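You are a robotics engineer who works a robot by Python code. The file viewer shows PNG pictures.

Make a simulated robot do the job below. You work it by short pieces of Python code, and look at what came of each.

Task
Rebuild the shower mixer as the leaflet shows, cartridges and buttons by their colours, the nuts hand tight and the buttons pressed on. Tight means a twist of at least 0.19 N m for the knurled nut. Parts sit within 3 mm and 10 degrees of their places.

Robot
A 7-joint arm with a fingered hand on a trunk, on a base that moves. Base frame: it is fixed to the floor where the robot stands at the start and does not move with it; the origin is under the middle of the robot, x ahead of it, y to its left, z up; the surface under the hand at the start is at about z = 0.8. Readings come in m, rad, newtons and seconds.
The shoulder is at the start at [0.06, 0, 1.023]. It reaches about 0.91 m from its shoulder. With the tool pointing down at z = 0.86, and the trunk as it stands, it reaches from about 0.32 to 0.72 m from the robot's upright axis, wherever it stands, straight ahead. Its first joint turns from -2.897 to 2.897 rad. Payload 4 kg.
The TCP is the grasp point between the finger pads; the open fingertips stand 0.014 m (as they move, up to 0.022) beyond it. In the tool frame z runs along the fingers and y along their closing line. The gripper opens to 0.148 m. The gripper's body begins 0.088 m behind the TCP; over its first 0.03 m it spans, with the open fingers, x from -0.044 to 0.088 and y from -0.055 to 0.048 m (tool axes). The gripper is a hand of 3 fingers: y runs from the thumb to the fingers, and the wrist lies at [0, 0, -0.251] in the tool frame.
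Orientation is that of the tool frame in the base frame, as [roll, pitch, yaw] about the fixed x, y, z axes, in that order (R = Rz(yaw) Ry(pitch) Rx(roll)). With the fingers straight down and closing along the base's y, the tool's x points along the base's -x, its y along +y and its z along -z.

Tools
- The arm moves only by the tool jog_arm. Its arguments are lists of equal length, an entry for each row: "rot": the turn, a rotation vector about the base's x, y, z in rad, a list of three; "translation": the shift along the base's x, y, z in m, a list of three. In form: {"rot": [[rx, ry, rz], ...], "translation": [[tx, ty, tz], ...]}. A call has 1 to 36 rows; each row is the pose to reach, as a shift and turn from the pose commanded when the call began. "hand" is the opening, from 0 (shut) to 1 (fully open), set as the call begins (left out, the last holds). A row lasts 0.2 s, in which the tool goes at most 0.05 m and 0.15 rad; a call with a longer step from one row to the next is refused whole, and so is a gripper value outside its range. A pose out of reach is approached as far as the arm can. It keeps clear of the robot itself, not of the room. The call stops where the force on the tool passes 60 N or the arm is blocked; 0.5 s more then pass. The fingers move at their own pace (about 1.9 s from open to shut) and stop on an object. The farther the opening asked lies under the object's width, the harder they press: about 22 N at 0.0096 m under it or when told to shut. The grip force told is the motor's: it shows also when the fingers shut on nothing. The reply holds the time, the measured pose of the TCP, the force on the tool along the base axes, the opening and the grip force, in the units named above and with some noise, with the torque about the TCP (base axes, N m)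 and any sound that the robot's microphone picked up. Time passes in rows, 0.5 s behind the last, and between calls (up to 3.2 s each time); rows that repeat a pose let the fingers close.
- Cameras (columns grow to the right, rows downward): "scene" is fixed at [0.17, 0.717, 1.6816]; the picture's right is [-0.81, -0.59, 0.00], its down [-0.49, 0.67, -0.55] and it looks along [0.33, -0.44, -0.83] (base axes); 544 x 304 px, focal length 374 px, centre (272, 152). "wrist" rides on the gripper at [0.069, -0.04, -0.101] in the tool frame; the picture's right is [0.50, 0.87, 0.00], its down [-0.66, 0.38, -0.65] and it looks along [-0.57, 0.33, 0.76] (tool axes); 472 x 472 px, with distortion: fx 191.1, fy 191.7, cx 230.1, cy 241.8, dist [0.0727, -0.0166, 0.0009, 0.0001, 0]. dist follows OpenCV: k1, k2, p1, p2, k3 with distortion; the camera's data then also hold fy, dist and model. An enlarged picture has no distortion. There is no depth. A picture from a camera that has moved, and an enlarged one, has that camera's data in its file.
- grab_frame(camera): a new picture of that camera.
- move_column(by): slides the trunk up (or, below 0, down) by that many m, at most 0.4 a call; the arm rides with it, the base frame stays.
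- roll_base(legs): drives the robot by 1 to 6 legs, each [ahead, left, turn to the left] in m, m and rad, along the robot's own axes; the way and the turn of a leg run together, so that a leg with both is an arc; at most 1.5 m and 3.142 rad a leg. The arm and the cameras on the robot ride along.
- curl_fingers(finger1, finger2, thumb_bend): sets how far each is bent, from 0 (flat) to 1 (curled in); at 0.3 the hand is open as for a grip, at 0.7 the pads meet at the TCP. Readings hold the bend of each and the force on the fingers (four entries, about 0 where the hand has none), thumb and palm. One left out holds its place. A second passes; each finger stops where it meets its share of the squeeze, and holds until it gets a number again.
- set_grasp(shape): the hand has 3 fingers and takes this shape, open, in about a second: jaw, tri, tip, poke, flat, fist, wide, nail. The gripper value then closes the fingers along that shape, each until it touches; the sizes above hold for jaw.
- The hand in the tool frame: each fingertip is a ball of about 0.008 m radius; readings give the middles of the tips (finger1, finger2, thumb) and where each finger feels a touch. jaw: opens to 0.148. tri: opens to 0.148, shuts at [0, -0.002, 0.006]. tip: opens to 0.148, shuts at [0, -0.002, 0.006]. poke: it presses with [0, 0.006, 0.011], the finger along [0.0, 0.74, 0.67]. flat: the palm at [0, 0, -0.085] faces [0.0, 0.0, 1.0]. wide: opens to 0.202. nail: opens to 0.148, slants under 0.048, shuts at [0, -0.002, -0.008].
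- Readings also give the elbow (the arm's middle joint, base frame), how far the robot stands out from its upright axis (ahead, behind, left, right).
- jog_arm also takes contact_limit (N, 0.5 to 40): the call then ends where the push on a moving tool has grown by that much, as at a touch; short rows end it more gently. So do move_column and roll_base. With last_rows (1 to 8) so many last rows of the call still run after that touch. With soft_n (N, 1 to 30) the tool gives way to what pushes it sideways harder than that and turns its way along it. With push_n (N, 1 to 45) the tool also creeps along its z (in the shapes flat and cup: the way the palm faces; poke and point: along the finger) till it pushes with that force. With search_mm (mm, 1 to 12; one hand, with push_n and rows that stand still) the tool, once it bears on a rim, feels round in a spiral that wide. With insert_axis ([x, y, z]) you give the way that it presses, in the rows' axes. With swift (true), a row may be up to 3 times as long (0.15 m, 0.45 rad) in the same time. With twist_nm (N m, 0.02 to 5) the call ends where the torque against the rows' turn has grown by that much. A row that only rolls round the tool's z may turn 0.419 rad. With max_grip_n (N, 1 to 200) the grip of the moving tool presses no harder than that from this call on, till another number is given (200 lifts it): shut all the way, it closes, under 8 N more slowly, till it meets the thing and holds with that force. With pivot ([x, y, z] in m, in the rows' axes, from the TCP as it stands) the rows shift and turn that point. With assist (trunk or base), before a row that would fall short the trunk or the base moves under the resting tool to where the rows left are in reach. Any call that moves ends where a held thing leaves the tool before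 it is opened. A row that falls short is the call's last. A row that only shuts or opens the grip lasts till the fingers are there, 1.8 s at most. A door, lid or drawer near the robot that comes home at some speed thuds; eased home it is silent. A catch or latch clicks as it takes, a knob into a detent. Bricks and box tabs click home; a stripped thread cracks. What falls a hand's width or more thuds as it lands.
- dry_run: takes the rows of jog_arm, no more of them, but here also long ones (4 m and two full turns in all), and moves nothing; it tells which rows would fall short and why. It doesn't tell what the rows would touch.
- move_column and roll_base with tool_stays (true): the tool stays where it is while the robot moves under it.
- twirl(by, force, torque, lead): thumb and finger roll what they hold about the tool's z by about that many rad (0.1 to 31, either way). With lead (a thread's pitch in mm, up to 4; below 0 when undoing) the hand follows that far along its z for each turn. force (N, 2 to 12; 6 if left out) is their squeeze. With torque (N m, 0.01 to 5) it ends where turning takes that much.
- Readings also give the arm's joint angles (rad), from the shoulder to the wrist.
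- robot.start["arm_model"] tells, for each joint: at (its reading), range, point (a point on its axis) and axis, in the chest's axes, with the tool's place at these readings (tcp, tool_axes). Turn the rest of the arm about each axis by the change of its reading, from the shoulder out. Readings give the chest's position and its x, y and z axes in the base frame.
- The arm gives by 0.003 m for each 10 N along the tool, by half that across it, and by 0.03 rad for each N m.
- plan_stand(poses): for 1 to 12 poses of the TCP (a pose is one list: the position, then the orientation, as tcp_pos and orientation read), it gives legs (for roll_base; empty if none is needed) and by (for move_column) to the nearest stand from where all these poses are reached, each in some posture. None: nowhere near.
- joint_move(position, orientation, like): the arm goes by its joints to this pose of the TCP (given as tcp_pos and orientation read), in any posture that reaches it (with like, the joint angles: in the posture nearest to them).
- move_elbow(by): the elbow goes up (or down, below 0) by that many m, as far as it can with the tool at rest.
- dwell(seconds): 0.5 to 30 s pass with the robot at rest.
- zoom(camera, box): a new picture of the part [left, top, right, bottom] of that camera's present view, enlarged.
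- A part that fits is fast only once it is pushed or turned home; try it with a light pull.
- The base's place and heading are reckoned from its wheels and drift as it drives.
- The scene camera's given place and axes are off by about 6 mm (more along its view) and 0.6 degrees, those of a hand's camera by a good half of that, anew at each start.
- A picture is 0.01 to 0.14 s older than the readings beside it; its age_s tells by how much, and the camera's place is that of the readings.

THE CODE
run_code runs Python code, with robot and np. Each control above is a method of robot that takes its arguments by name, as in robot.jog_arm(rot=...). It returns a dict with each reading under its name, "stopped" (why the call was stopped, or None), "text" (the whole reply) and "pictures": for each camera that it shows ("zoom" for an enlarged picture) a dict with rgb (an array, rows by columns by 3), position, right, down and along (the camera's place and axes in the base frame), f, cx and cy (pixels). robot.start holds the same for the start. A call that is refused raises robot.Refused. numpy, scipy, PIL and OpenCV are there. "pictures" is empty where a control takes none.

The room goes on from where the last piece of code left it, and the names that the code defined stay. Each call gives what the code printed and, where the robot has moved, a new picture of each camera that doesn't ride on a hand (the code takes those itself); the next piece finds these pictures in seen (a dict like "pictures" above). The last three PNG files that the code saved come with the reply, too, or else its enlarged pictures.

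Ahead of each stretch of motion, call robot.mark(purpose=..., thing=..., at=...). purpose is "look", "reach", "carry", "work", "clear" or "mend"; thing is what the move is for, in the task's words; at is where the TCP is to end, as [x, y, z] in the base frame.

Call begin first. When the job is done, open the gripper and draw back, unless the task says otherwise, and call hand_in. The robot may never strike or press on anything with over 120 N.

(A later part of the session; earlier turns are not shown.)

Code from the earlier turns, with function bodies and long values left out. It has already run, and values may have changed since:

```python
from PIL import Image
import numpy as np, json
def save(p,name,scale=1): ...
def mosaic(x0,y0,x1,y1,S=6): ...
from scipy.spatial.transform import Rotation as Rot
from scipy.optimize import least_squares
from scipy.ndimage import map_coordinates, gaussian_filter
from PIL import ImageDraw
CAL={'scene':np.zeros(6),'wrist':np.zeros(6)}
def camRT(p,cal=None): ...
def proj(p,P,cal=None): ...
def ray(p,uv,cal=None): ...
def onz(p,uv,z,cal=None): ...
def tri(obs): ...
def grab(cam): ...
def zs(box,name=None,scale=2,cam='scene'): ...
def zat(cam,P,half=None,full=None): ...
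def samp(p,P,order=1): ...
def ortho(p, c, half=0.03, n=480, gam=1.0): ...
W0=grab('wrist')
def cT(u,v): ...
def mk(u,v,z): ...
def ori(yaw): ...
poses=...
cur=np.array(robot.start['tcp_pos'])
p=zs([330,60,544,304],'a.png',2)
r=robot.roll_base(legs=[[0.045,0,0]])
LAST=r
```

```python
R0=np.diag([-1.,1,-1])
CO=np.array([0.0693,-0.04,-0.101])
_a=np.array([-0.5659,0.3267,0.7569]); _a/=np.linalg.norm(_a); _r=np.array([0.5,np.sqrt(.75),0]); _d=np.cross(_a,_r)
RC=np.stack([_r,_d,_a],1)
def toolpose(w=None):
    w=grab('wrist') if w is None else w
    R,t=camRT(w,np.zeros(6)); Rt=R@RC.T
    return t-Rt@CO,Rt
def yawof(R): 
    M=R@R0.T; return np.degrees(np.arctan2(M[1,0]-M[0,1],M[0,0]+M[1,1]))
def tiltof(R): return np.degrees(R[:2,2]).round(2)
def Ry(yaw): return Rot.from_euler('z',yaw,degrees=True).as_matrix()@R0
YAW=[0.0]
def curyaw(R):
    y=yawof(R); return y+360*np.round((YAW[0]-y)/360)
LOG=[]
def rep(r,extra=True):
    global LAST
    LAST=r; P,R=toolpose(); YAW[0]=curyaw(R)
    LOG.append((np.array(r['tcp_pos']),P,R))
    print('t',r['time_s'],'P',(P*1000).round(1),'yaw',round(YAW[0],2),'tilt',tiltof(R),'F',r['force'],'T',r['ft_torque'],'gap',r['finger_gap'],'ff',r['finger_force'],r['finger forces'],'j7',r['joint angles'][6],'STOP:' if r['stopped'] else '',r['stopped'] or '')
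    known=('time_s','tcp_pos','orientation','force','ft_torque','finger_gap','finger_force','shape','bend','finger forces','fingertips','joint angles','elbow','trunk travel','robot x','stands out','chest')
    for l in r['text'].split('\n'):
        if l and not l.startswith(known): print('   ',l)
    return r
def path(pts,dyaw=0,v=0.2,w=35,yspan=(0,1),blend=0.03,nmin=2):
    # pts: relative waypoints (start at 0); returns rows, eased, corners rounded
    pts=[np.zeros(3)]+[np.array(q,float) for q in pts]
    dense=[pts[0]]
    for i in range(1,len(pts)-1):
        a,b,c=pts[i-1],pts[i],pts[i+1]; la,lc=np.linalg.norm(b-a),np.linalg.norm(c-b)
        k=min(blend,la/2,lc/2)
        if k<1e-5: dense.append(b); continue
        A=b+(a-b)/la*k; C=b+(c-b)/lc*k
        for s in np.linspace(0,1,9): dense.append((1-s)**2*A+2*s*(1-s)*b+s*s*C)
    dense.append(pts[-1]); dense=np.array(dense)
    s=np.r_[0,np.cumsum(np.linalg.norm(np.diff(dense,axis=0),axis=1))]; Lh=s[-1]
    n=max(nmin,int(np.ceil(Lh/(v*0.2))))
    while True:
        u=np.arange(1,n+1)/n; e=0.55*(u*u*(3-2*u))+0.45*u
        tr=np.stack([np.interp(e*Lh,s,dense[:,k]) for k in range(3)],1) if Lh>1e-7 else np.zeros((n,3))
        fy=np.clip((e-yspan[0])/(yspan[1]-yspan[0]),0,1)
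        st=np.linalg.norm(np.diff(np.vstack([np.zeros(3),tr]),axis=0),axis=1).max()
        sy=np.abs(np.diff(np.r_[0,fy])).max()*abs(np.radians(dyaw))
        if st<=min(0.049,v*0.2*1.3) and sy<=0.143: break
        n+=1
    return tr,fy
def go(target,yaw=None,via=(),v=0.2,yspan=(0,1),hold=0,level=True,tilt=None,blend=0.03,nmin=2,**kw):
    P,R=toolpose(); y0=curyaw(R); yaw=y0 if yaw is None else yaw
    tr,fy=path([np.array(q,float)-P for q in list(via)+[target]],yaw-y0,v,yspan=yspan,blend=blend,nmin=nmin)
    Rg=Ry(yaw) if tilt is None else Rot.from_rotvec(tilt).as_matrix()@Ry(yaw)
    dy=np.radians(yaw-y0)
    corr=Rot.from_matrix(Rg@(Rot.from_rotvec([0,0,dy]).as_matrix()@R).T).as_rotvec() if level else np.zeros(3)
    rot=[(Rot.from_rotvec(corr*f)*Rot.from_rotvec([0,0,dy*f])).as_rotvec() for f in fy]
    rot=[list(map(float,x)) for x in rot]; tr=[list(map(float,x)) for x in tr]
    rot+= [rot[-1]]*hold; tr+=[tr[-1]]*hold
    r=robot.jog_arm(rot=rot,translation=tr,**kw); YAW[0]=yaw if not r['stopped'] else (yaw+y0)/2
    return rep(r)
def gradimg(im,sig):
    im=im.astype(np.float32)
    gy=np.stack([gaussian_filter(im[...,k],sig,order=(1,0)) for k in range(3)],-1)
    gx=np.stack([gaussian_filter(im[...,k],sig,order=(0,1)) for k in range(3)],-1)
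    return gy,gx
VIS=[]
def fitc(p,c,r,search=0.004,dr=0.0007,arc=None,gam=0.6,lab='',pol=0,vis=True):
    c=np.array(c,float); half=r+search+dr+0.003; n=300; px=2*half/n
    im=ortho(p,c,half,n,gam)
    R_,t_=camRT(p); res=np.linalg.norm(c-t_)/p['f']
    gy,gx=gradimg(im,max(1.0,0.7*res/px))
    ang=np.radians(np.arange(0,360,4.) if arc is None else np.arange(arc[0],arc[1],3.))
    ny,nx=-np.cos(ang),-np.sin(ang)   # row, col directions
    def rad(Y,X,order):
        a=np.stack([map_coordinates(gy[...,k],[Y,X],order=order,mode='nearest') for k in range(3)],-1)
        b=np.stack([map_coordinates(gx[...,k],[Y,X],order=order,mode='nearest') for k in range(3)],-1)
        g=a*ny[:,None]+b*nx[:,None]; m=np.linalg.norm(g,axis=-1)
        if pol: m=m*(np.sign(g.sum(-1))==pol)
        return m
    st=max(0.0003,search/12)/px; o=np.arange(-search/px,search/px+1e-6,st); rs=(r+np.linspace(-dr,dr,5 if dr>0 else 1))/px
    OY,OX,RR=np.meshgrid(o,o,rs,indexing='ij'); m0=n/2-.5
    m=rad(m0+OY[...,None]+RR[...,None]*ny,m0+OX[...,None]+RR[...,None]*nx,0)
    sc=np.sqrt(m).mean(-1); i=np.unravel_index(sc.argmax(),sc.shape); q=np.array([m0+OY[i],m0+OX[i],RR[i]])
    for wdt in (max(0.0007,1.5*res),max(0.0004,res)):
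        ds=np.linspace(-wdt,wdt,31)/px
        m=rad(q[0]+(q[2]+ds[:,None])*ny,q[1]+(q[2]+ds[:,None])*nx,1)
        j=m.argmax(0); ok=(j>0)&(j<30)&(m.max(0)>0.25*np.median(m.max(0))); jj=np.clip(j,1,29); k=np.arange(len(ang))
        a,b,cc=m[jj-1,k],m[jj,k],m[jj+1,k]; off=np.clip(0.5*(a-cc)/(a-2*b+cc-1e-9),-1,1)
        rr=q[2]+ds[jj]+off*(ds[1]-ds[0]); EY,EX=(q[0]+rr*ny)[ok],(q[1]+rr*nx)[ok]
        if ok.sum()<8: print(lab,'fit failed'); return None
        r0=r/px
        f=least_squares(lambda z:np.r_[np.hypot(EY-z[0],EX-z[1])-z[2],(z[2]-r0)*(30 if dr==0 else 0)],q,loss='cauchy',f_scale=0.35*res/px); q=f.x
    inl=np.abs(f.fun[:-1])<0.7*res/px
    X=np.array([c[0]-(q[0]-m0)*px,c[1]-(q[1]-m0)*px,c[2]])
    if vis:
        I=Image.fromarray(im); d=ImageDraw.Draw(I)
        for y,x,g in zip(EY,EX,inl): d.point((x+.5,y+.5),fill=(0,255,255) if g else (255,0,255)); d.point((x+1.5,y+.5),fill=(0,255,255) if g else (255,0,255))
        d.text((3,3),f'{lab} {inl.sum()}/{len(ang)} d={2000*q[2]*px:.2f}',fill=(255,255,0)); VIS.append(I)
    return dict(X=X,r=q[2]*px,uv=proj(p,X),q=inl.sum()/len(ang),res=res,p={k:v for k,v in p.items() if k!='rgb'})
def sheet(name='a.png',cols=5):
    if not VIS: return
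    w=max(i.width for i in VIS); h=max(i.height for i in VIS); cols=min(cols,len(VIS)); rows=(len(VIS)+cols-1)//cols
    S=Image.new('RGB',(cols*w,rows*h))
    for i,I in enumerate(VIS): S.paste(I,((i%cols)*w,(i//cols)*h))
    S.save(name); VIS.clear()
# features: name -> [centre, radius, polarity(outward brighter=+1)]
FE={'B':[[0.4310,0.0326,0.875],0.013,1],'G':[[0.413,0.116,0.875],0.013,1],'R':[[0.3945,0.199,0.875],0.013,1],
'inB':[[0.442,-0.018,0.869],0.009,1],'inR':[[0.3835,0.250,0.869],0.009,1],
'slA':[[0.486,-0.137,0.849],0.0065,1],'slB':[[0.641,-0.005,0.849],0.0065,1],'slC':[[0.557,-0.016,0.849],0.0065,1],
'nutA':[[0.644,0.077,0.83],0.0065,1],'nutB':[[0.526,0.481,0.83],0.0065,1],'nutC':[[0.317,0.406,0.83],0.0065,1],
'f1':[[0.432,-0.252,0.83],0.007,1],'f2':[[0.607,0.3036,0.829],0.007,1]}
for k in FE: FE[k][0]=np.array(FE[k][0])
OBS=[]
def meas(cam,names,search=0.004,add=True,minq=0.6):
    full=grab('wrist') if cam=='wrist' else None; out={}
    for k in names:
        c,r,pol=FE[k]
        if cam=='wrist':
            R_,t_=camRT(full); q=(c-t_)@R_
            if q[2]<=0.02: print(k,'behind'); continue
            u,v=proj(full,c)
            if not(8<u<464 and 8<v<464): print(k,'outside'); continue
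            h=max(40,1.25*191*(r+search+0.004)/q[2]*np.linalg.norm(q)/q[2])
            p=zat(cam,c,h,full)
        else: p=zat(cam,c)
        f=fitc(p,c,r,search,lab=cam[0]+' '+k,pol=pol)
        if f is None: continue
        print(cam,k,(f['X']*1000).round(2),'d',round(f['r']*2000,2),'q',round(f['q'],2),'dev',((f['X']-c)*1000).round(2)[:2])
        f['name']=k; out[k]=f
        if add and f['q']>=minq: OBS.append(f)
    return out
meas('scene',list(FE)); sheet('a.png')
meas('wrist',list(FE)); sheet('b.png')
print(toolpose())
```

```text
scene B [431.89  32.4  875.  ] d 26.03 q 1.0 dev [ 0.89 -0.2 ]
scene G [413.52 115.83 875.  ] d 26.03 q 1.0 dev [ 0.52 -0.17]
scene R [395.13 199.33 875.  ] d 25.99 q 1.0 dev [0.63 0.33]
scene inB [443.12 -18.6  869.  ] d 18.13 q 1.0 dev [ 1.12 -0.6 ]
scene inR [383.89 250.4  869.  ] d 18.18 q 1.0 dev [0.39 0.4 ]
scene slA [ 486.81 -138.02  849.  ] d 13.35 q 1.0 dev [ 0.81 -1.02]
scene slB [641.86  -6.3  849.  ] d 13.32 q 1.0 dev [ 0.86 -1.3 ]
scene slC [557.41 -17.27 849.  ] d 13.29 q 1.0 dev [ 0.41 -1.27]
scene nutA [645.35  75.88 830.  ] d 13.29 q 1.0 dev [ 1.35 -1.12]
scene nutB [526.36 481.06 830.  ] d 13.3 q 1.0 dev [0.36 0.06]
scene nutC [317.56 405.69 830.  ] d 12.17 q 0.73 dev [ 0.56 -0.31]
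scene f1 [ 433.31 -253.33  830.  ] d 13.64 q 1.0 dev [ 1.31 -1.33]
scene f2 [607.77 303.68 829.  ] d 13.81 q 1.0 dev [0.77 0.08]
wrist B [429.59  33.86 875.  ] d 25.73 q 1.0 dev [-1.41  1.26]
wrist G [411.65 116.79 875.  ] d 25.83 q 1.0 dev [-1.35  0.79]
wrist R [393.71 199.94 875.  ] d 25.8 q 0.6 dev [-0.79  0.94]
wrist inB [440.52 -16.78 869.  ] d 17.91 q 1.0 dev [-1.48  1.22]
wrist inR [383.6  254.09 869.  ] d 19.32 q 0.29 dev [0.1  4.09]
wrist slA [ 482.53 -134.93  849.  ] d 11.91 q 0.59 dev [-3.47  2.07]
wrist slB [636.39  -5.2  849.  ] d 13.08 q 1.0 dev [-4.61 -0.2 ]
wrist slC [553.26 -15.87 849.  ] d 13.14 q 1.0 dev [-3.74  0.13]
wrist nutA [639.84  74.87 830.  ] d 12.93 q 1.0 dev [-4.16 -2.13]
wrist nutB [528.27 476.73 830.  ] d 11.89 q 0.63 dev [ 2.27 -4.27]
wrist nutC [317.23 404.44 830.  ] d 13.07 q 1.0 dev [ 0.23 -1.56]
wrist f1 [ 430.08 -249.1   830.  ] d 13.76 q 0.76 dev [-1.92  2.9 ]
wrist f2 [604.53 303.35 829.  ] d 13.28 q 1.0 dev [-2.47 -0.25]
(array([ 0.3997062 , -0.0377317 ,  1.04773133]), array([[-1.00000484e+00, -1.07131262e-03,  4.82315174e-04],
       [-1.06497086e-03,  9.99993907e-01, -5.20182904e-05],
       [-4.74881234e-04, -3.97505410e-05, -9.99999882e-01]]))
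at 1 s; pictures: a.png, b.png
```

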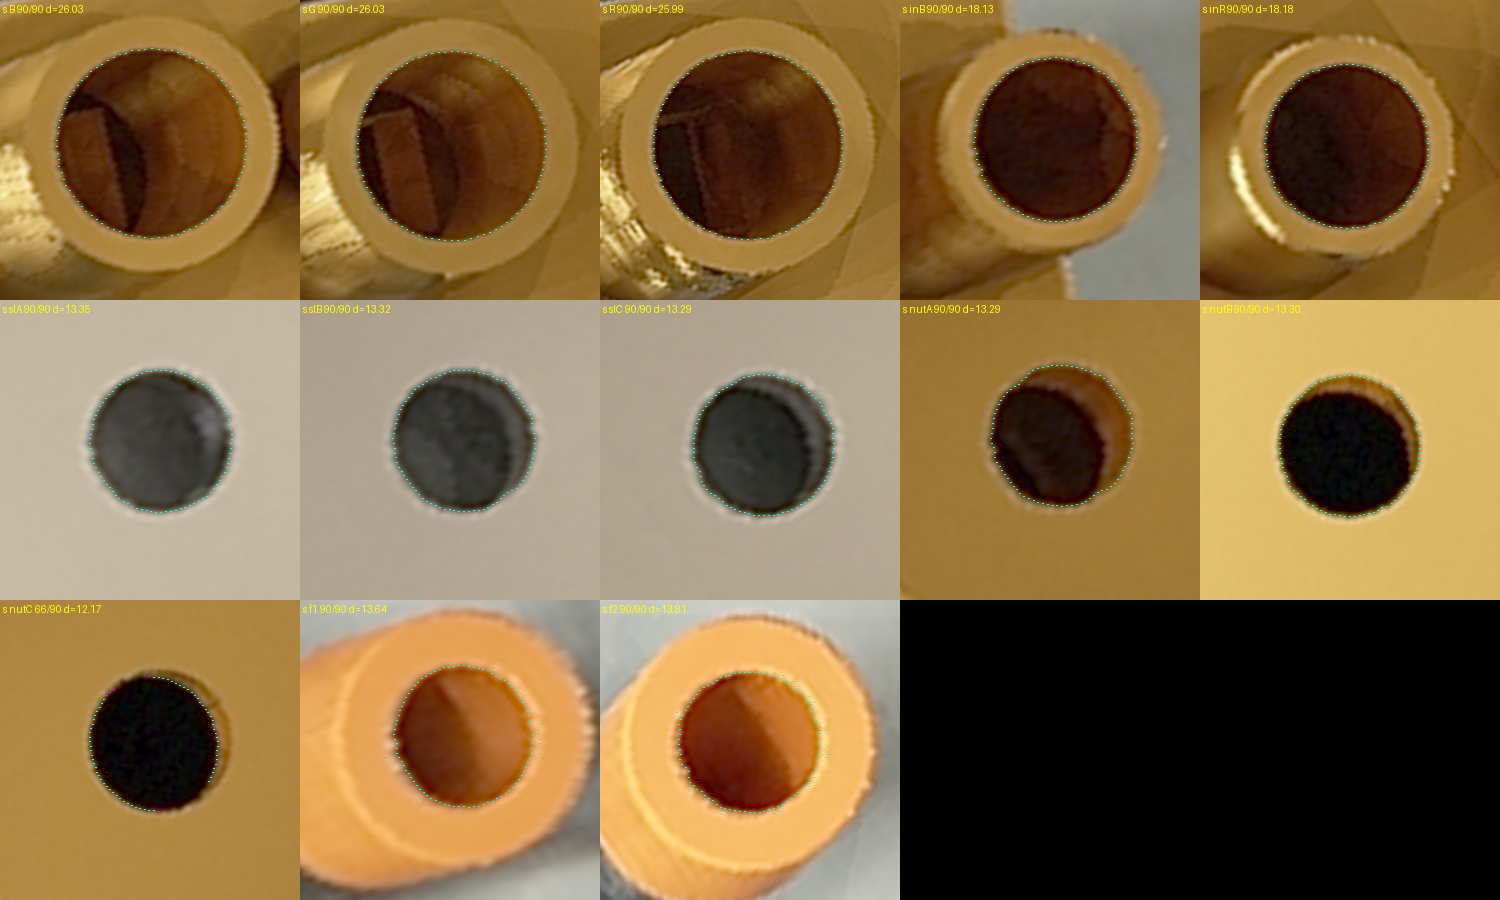

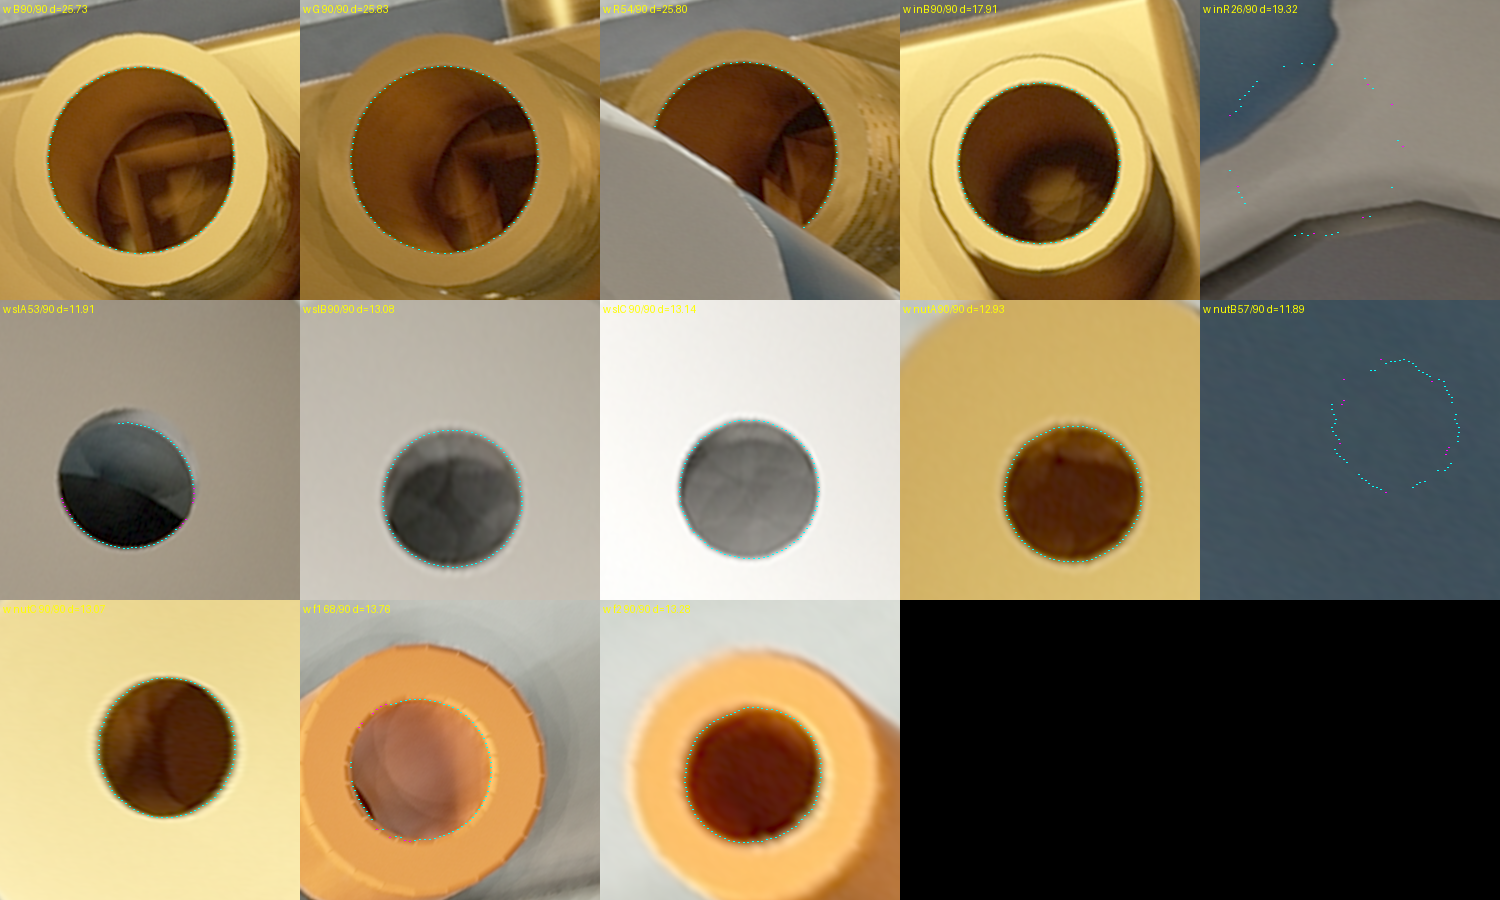

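```python
OBS[:]=[o for o in OBS if o['q']>=0.75]
GRP={'B':'boss','G':'boss','R':'boss','inB':'inl','inR':'inl','slA':'sl','slB':'sl','slC':'sl','nutA':'nut','nutB':'nut','nutC':'nut','f1':'f','f2':'f'}
EXTRA=[]
def ba(verbose=True):
    names=sorted({o['name'] for o in OBS}); grps=sorted({GRP.get(n,n) for n in names})
    gi={g:i for i,g in enumerate(grps)}; ni={n:i for i,n in enumerate(names)}
    z0=np.zeros(len(grps)); r0=np.zeros(len(grps))
    for n in names: z0[gi[GRP.get(n,n)]]=FE[n][0][2]; r0[gi[GRP.get(n,n)]]=FE[n][1]
    x0=np.r_[CAL['scene'],CAL['wrist'],np.array([FE[n][0][:2] for n in names]).ravel(),z0,r0]
    for o in OBS:
        if 'R0' not in o:
            o['R0'],o['t0']=camRT(o['p'],np.zeros(6)); t,d=ray(o['p'],o['uv'],np.zeros(6)); o['dc']=o['R0'].T@d
            o['rr']=o['r']/(camRT(o['p'])[1][2]-o['X'][2])
    RR=np.array([o['R0'] for o in OBS]); TT=np.array([o['t0'] for o in OBS]); DC=np.array([o['dc'] for o in OBS]); rr=np.array([o['rr'] for o in OBS])
    isw=np.array([o['p']['cam']=='wrist' for o in OBS]); I=np.array([ni[o['name']] for o in OBS]); Gi=np.array([gi[GRP.get(o['name'],o['name'])] for o in OBS]); res=np.array([o['res'] for o in OBS])
    N=len(names); K=len(grps)
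    def parts(x):
        cal=np.where(isw[:,None],x[6:12],x[:6]); xy=x[12:12+2*N].reshape(N,2); z=x[12+2*N:12+2*N+K]; r=x[12+2*N+K:]
        t=TT+np.einsum('nij,nj->ni',RR,cal[:,:3]); d=np.einsum('nij,nj->ni',RR,Rot.from_rotvec(cal[:,3:]).apply(DC))
        X=np.c_[xy[I],z[Gi]]; v=X-t; e=v-d*(v*d).sum(1)[:,None]
        return e,rr*(t[:,2]-X[:,2])-r[Gi],xy,z,r
    sg=0.00008+0.35*res
    def fun(x):
        e,er,xy,z,r=parts(x)
        return np.r_[(e/sg[:,None]).ravel(),er/(0.00005+0.4*res),x[:3]/0.008,x[3:6]/0.012,x[6:9]/0.003,x[9:12]/0.006,(z-z0)/0.05,[f(x) for f in EXTRA]]
    s=least_squares(fun,x0,loss='soft_l1',f_scale=1.5,x_scale=1e-3)
    e,er,xy,z,r=parts(s.x); CAL['scene']=s.x[:6].copy(); CAL['wrist']=s.x[6:12].copy()
    sd=np.sqrt(np.diag(np.linalg.pinv(s.jac.T@s.jac)))
    for n in names: FE[n][0]=np.r_[xy[ni[n]],z[gi[GRP.get(n,n)]]]; FE[n][1]=r[gi[GRP.get(n,n)]]
    print('scene',(s.x[:3]*1000).round(1),np.degrees(s.x[3:6]).round(2),'wrist',(s.x[6:9]*1000).round(2),'+-',(sd[6:9]*1000).round(2),np.degrees(s.x[9:12]).round(3),'tool',(RC@s.x[6:9]*1000).round(2))
    if verbose:
        for n in names: print(' ',n,(FE[n][0]*1000).round(2),'d',round(FE[n][1]*2000,2),'sd',(sd[12+2*ni[n]:14+2*ni[n]]*1000).round(2),round(sd[12+2*N+gi[GRP.get(n,n)]]*1000,2),'res',[round(1000*np.linalg.norm(e[i]),2) for i in np.where(I==ni[n])[0]])
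    print('rms mm',(1000*np.sqrt((e**2).sum(1).mean())).round(3))
ba()
f=FE['f1'][0]
robot.mark(purpose='reach',thing='first orange filter',at=[f[0],f[1],0.828])
r=go([f[0],f[1],0.895],yaw=-17.6,hand=0.32)
print(r['fingertips'],r['bend'])
w=grab('wrist'); save(w,'a.png',2)
```

```text
scene [-2.   1.4  1.6] [-0.08  0.1   0.01] wrist [-0.07  0.01 -0.43] +- [2.95 2.89 2.88] [-0.058 -0.085 -0.157] tool [ 0.2  -0.2  -0.34]
  B [430.85  34.28 872.78] d 26.02 sd [3.28 3.06] 4.2 res [np.float64(0.06), np.float64(0.02)]
  G [412.57 117.76 872.78] d 26.02 sd [3.27 3.2 ] 4.2 res [np.float64(0.05), np.float64(0.03)]
  R [394.31 201.12 872.78] d 26.02 sd [3.31 3.42] 4.2 res [np.float64(0.0)]
  f1 [ 432.06 -251.96  826.98] d 13.74 sd [3.6  4.58] 4.85 res [np.float64(0.01), np.float64(0.0)]
  f2 [606.57 305.46 826.98] d 13.74 sd [4.44 4.2 ] 4.85 res [np.float64(0.0), np.float64(0.0)]
  inB [442.06 -16.79 866.55] d 18.13 sd [3.31 3.1 ] 4.26 res [np.float64(0.01), np.float64(0.0)]
  inR [383.2  252.02 866.55] d 18.13 sd [3.36 3.62] 4.26 res [np.float64(0.0)]
  nutA [644.8   76.61 826.08] d 13.24 sd [4.4  3.51] 4.74 res [np.float64(0.03), np.float64(0.02)]
  nutB [526.33 482.13 826.08] d 13.24 sd [4.34 5.12] 4.74 res [np.float64(0.0)]
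  nutC [317.11 408.5  826.08] d 13.24 sd [3.87 5.59] 4.74 res [np.float64(0.0)]
  slA [ 485.65 -136.47  846.16] d 13.29 sd [3.56 3.58] 4.52 res [np.float64(0.0)]
  slB [640.67  -4.75 846.16] d 13.29 sd [4.36 3.48] 4.52 res [np.float64(0.02), np.float64(0.02)]
  slC [556.35 -15.71 846.16] d 13.29 sd [3.82 3.3 ] 4.52 res [np.float64(0.03), np.float64(0.02)]
rms mm 0.022
t 3.0 P [ 433.1 -252.2  895.4] yaw -17.48 tilt [0.21 0.18] F [-0.7, -0.5, 0.3] T [0.0, -0.02, 0.02] gap 0.0547 ff 5.4 [0.0, 0.0, 0.0, 0.1, 0.1, 0.0] j7 -1.974  
    joints allow a turn about the tool's z of: [5.76, -1.222]
[[0.0286, 0.0161, 0.0059], [-0.0289, 0.0171, 0.006], [-0.0003, -0.039, 0.0064]] [0.56, 0.56, 0.54]
at 3 s; pictures: scene, a.png
```

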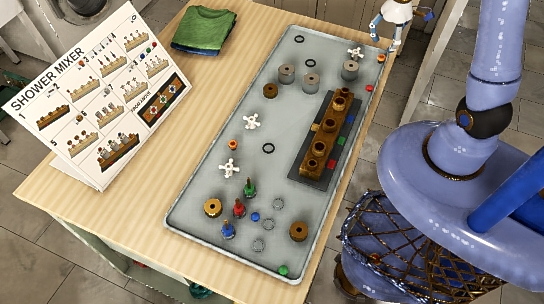

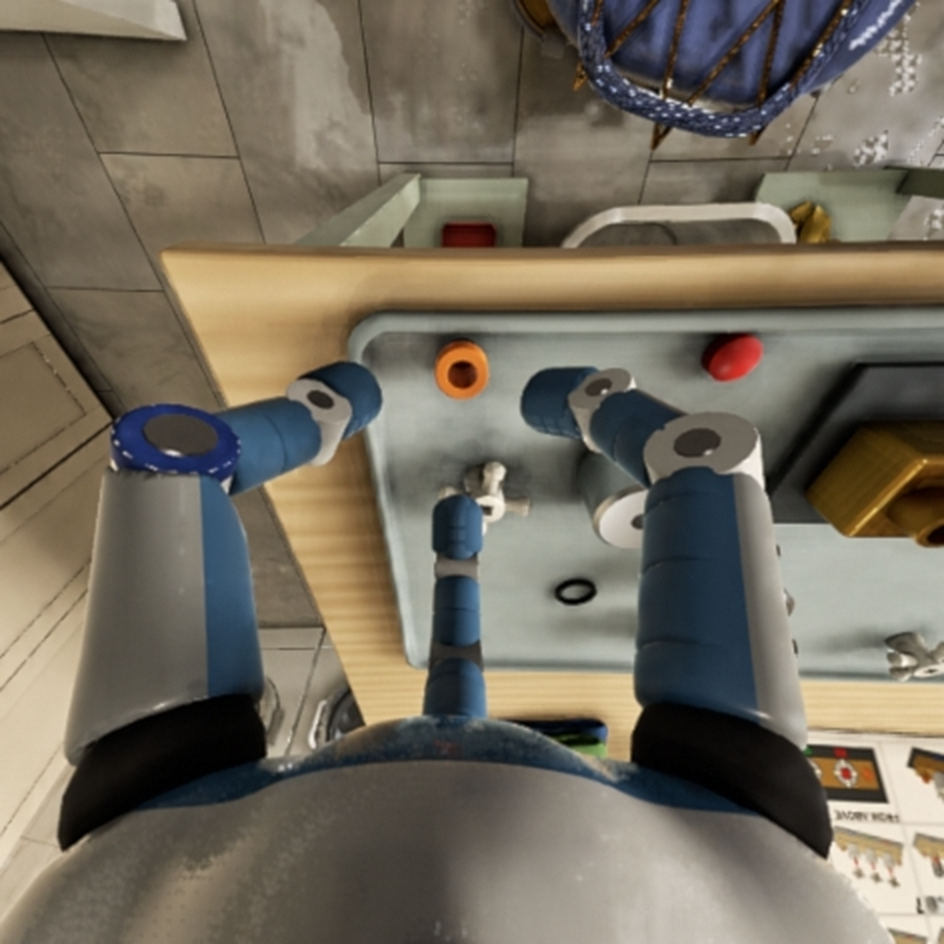

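```python
_meas=meas
def meas(cam,names,search=0.004,add=True,minq=0.85): return _meas(cam,names,search,add,minq)
FE['f1o']=[FE['f1'][0].copy(),0.012,0]; GRP['f1o']='fo'
meas('wrist',['f1','slA','inB','B','G','slC','nutA']); sheet('a.png',4)
ba()
p=zat('wrist',FE['f1'][0],70); save(p,'b.png',2); pw1=p
p=zat('scene',FE['f1'][0]+[0,0,0.04],45); save(p,'c.png',2); ps1=p
```

```text
wrist f1 [ 432.52 -251.67  826.98] d 14.54 q 0.57 dev [0.46 0.29]
wrist slA [ 486.93 -135.24  846.16] d 13.63 q 0.52 dev [1.28 1.23]
inB outside
B outside
G outside
wrist slC [558.63 -11.64 846.16] d 12.07 q 0.47 dev [2.28 4.07]
wrist nutA [646.7   77.64 826.08] d 13.7 q 0.47 dev [1.9  1.03]
scene [-2.1  1.5  1.5] [-0.08  0.1   0.01] wrist [-0.09 -0.02 -0.4 ] +- [2.95 2.89 2.88] [-0.057 -0.085 -0.157] tool [ 0.2  -0.21 -0.29]
  B [430.86  34.28 872.68] d 26.02 sd [3.27 3.06] 4.2 res [np.float64(0.06), np.float64(0.02)]
  G [412.58 117.77 872.68] d 26.02 sd [3.27 3.2 ] 4.2 res [np.float64(0.05), np.float64(0.03)]
  R [394.32 201.15 872.68] d 26.02 sd [3.31 3.42] 4.2 res [np.float64(0.0)]
  f1 [ 432.08 -252.02  826.87] d 13.74 sd [3.6  4.58] 4.84 res [np.float64(0.01), np.float64(0.0)]
  f2 [606.61 305.5  826.87] d 13.74 sd [4.44 4.2 ] 4.84 res [np.float64(0.0), np.float64(0.0)]
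  inB [442.08 -16.8  866.45] d 18.13 sd [3.3 3.1] 4.26 res [np.float64(0.01), np.float64(0.0)]
  inR [383.2  252.05 866.45] d 18.13 sd [3.36 3.61] 4.26 res [np.float64(0.0)]
  nutA [644.85  76.61 825.96] d 13.24 sd [4.4  3.51] 4.74 res [np.float64(0.03), np.float64(0.02)]
  nutB [526.36 482.2  825.96] d 13.24 sd [4.34 5.11] 4.74 res [np.float64(0.0)]
  nutC [317.11 408.56 825.96] d 13.24 sd [3.88 5.59] 4.74 res [np.float64(0.0)]
  slA [ 485.68 -136.5   846.05] d 13.29 sd [3.56 3.58] 4.52 res [np.float64(0.0)]
  slB [640.72  -4.76 846.05] d 13.29 sd [4.36 3.48] 4.52 res [np.float64(0.02), np.float64(0.02)]
  slC [556.38 -15.72 846.05] d 13.29 sd [3.82 3.3 ] 4.52 res [np.float64(0.03), np.float64(0.02)]
rms mm 0.022
at 3 s; pictures: a.png, b.png, c.png
```

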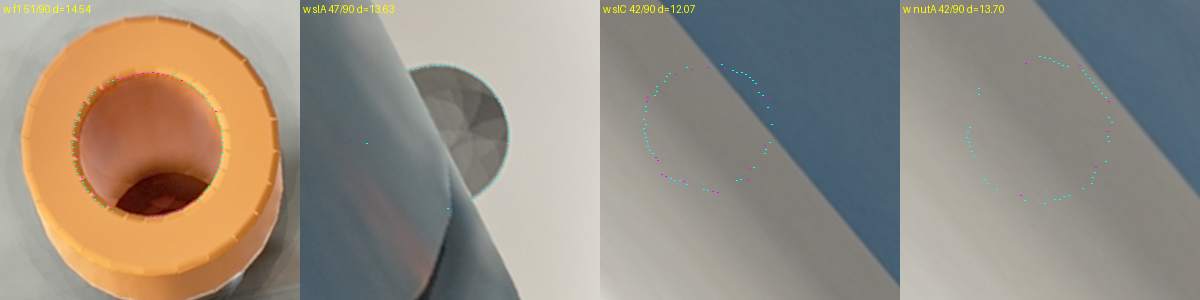

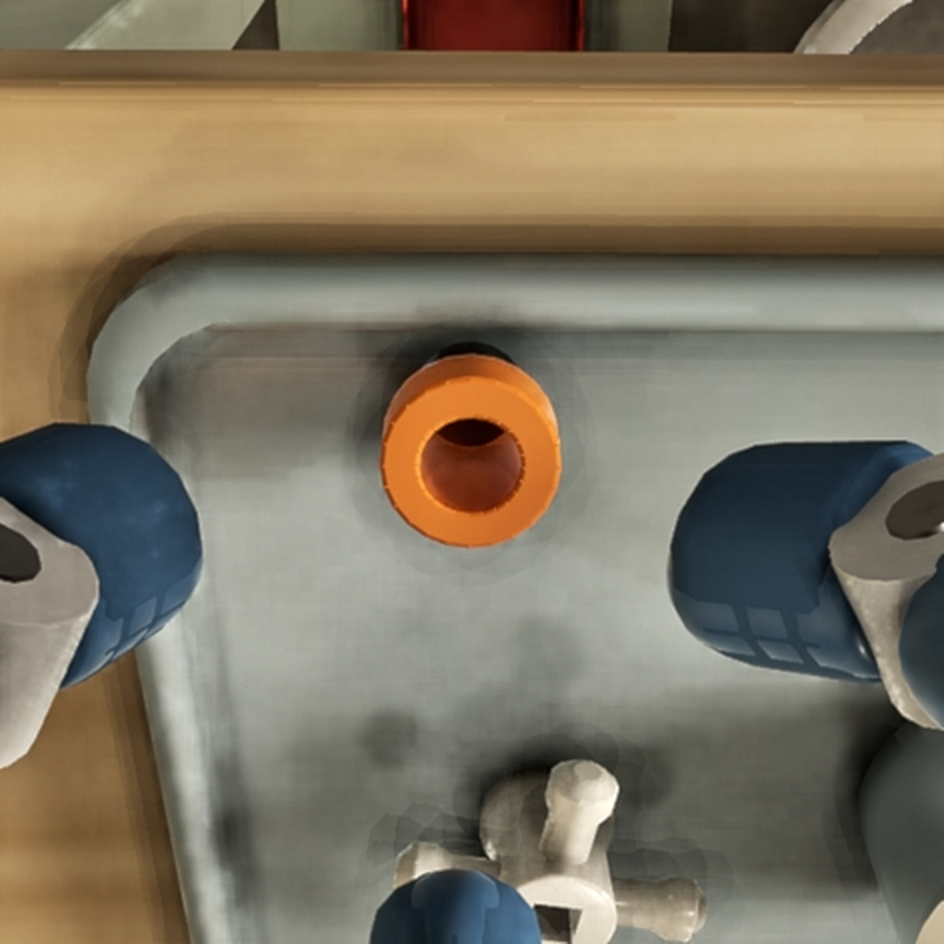

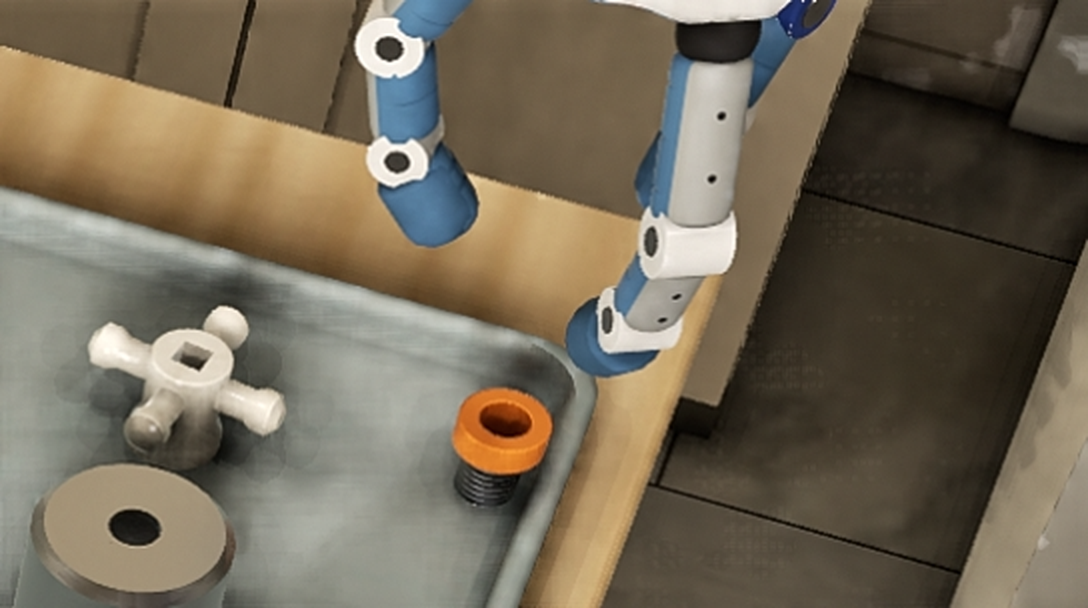

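```python
def circ(c,r,n=72):
    a=np.linspace(0,2*np.pi,n+1); return np.array(c)+r*np.c_[np.cos(a),np.sin(a),0*a]
def overlay(p,curves,name,scale=2,gam=1.0,crop=None):
    a=(255*(p['rgb']/255.)**gam).astype(np.uint8)
    im=Image.fromarray(a).resize((p['rgb'].shape[1]*scale,p['rgb'].shape[0]*scale),Image.LANCZOS); d=ImageDraw.Draw(im)
    cols=[(0,255,255),(255,0,255),(0,255,0),(255,255,0),(255,0,0),(255,255,255)]
    for i,cv in enumerate(curves):
        uv=proj(p,cv)*scale
        for q in uv: d.ellipse([q[0]-1,q[1]-1,q[0]+1,q[1]+1],fill=cols[i%6])
    if crop: im=im.crop(crop)
    if name: im.save(name)
    return im
print(tri([(pw1,(70,155)),(ps1,(284,180))]))
f=FE['f1'][0]
for z in (0.808,0.812,0.816): print(z,[round(1000*float((onz(pw1,(235,v/2),z)-f)@[0.9767,0.2147,0]),1) for v in (255,290,330)])
cs=[circ(f,0.0125),circ(f-[0,0,0.010],0.0125),circ(f-[0,0,0.025],0.008)]
ps=zat('scene',f,22); overlay(ps,cs,'a.png')
overlay(pw1,cs,'b.png')
f2=FE['f2'][0]; overlay(zat('scene',f2,22),[c-f+f2 for c in cs],'c.png')
```

```text
(array([ 0.43086996, -0.30117319,  0.81051494]), [3.19, 3.19])
0.808 [-21.7, -17.0, -11.4]
0.812 [-23.0, -18.4, -12.9]
0.816 [-24.2, -19.7, -14.3]
at 3 s; pictures: a.png, b.png, c.png
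```

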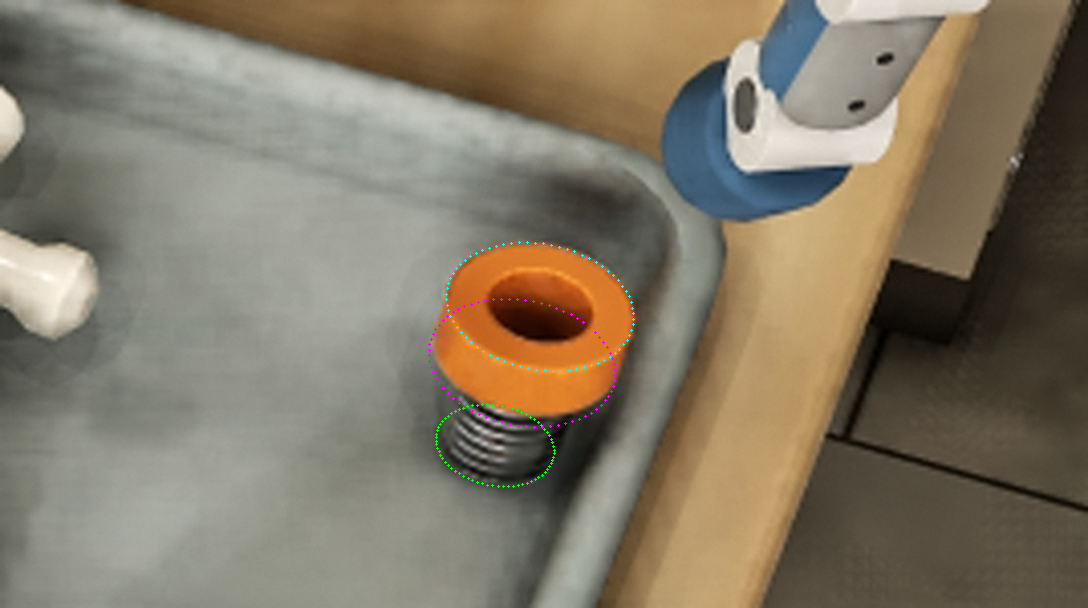

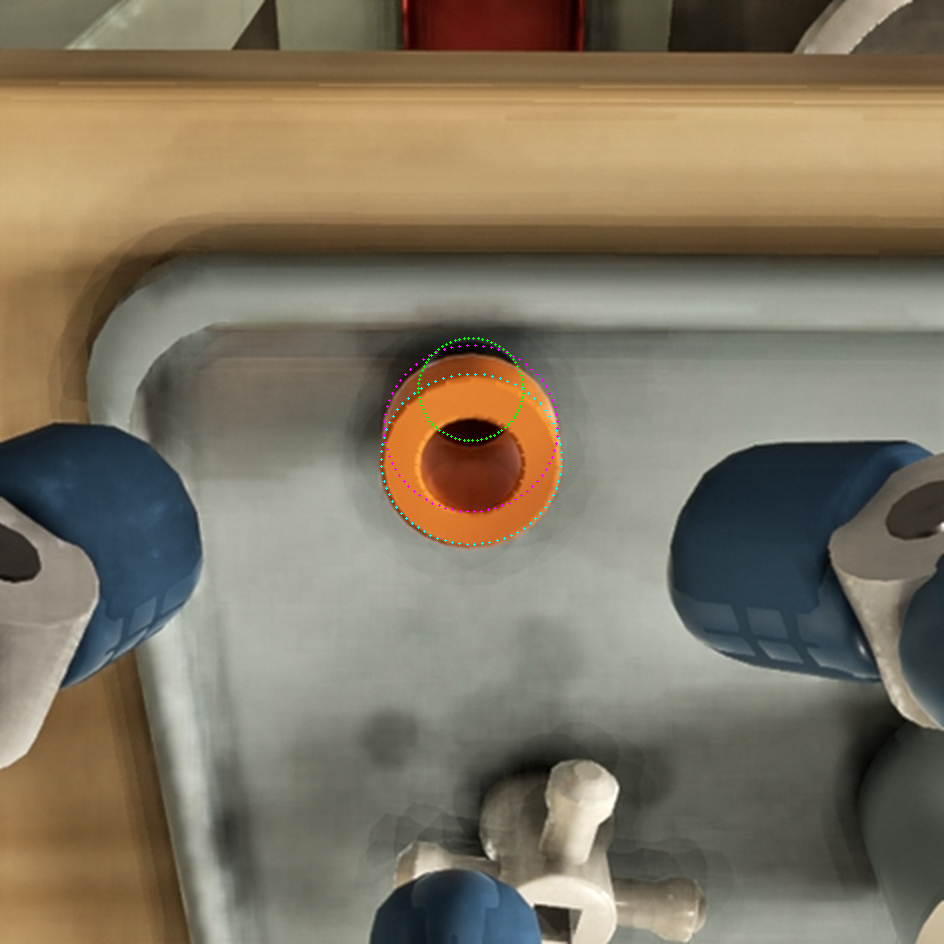

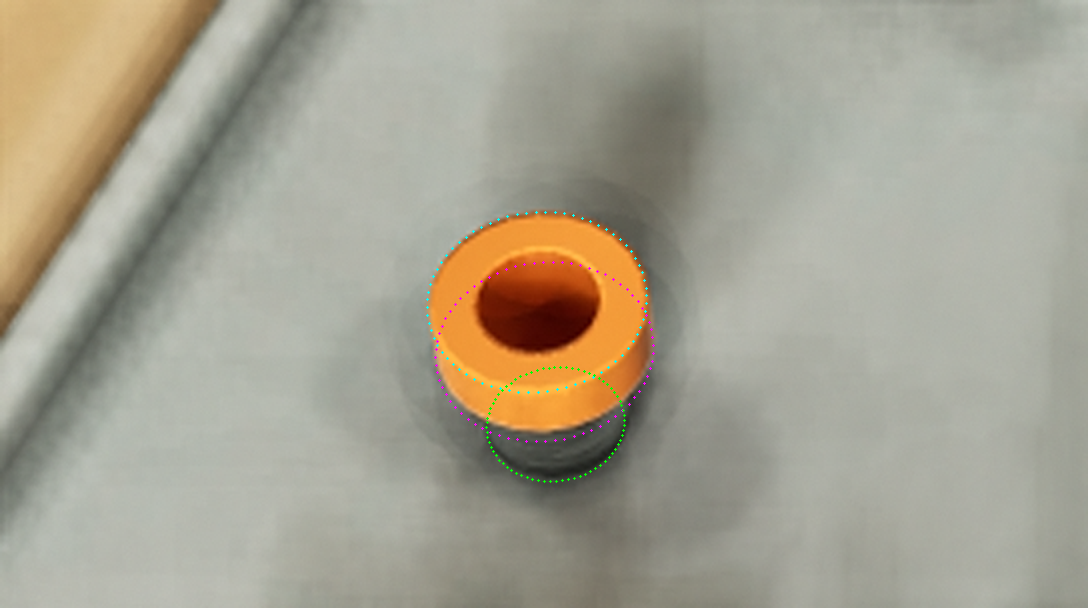

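```python
def sph(p,c,r,n=60):
    R_,t=camRT(p); v=np.array(c)-t; D=np.linalg.norm(v); v/=D; a=np.cross(v,[0,0,1.]); a/=np.linalg.norm(a); b=np.cross(v,a)
    an=np.linspace(0,2*np.pi,n); k=r*np.sqrt(1-(r/D)**2)
    return np.array(c)-v*r*r/D+k*(np.cos(an)[:,None]*a+np.sin(an)[:,None]*b)
P,R=toolpose(); tips=[P+R@np.array(t) for t in LAST['fingertips']]
full=grab('wrist'); ims=[]
for t in tips:
    p=zat('wrist',t,40,full); ims.append(overlay(p,[sph(p,t,0.008),sph(p,t,0.010)],None,1,0.7))
VIS+=ims; sheet('a.png',3)
p=zat('scene',np.mean(tips,0),30); overlay(p,[sph(p,t,0.008) for t in tips],'b.png')
```

```text
at 3 s; pictures: a.png, b.png
```

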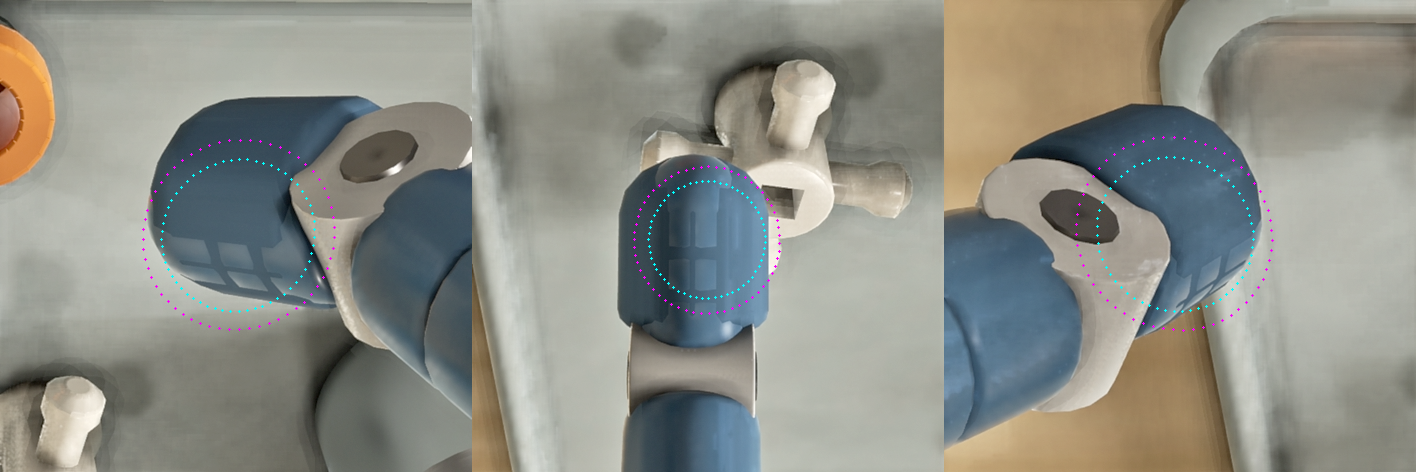

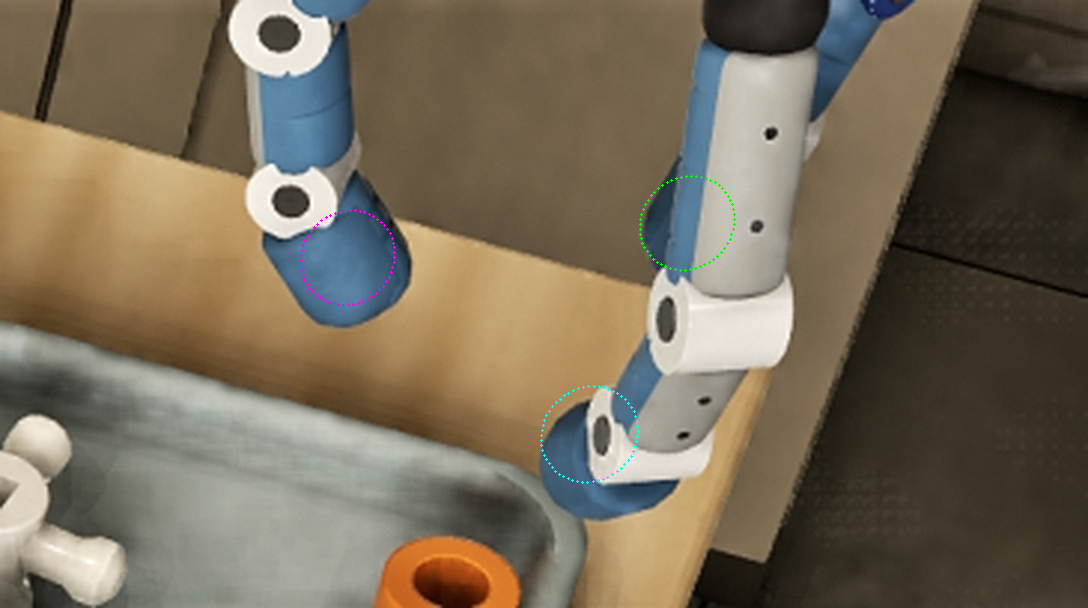

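```python
FAR=set(['f1o','f2o'])
def meas(cam,names,search=0.003,add=True,minq=0.85,dr=0.0005,arcs={}):
    full=grab('wrist') if cam=='wrist' else None; out={}
    for k in names:
        c,r,pol=FE[k]
        if cam=='wrist':
            R_,t_=camRT(full); q=(c-t_)@R_
            if q[2]<=0.02: print(k,'behind'); continue
            u,v=proj(full,c)
            if not(8<u<464 and 8<v<464) or np.hypot(q[0],q[1])/q[2]>1.7: print(k,'outside'); continue
            h=max(40,1.25*191*(r+search+0.004)/q[2]*np.linalg.norm(q)/q[2])
            p=zat(cam,c,min(h,200),full)
        else: p=zat(cam,c)
        arc=arcs.get(k)
        if k in FAR and arc is None:
            v=c-camRT(p)[1]; a=np.degrees(np.arctan2(v[1],v[0])); arc=(a-92,a+93)
        f=fitc(p,c,r,search,dr=dr,lab=cam[0]+' '+k,pol=pol,arc=arc)
        if f is None: continue
        print(cam,k,(f['X']*1000).round(2),'d',round(f['r']*2000,2),'q',round(f['q'],2),'dev',((f['X']-c)*1000).round(2)[:2])
        f['name']=k; out[k]=f
        if add and f['q']>=minq: OBS.append(f)
    return out
FE['f1o']=[FE['f1'][0].copy(),0.0125,0]; FE['f2o']=[FE['f2'][0].copy(),0.0125,0]; GRP['f2o']='fo'
meas('wrist',['f1o','slA'],arcs={'slA':(-130,35)},minq=0.7); meas('scene',['f1o','f2o'],minq=0.7)
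f=FE['f1'][0]
r=go([f[0],f[1],0.856],yaw=-137.6,hand=0.27)
print(r['fingertips'],r['bend'])
w=grab('wrist'); save(w,'a.png',2)
meas('wrist',['f1o','f1'],search=0.006,minq=0.7); sheet('b.png',3)
```

```text
wrist f1o [ 432.54 -252.01  826.87] d 25.04 q 1.0 dev [0.46 0.01]
wrist slA [ 486.98 -135.21  846.05] d 13.62 q 0.95 dev [1.31 1.3 ]
scene f1o [ 432.17 -252.12  826.87] d 24.86 q 0.98 dev [ 0.09 -0.11]
scene f2o [607.01 305.28 826.87] d 24.26 q 0.81 dev [ 0.4  -0.22]
t 7.3 P [ 430.  -253.2  855.8] yaw -137.71 tilt [0.23 0.35] F [0.1, 0.0, 0.0] T [0.0, 0.0, -0.02] gap 0.0387 ff 0.0 [0.0, 0.1, 0.1, 0.1, 0.0, 0.1] j7 -0.105  
    joints allow a turn about the tool's z of: [3.665, -4.014]
[[0.0233, 0.0131, 0.006], [-0.0233, 0.0139, 0.0065], [0.0002, -0.0276, 0.0059]] [0.59, 0.59, 0.59]
wrist f1o [ 432.78 -247.42  826.87] d 24.74 q 0.56 dev [0.7  4.59]
wrist f1 [ 432.9  -247.5   826.87] d 14.59 q 0.6 dev [0.82 4.52]
at 7 s; pictures: scene, a.png, b.png
```

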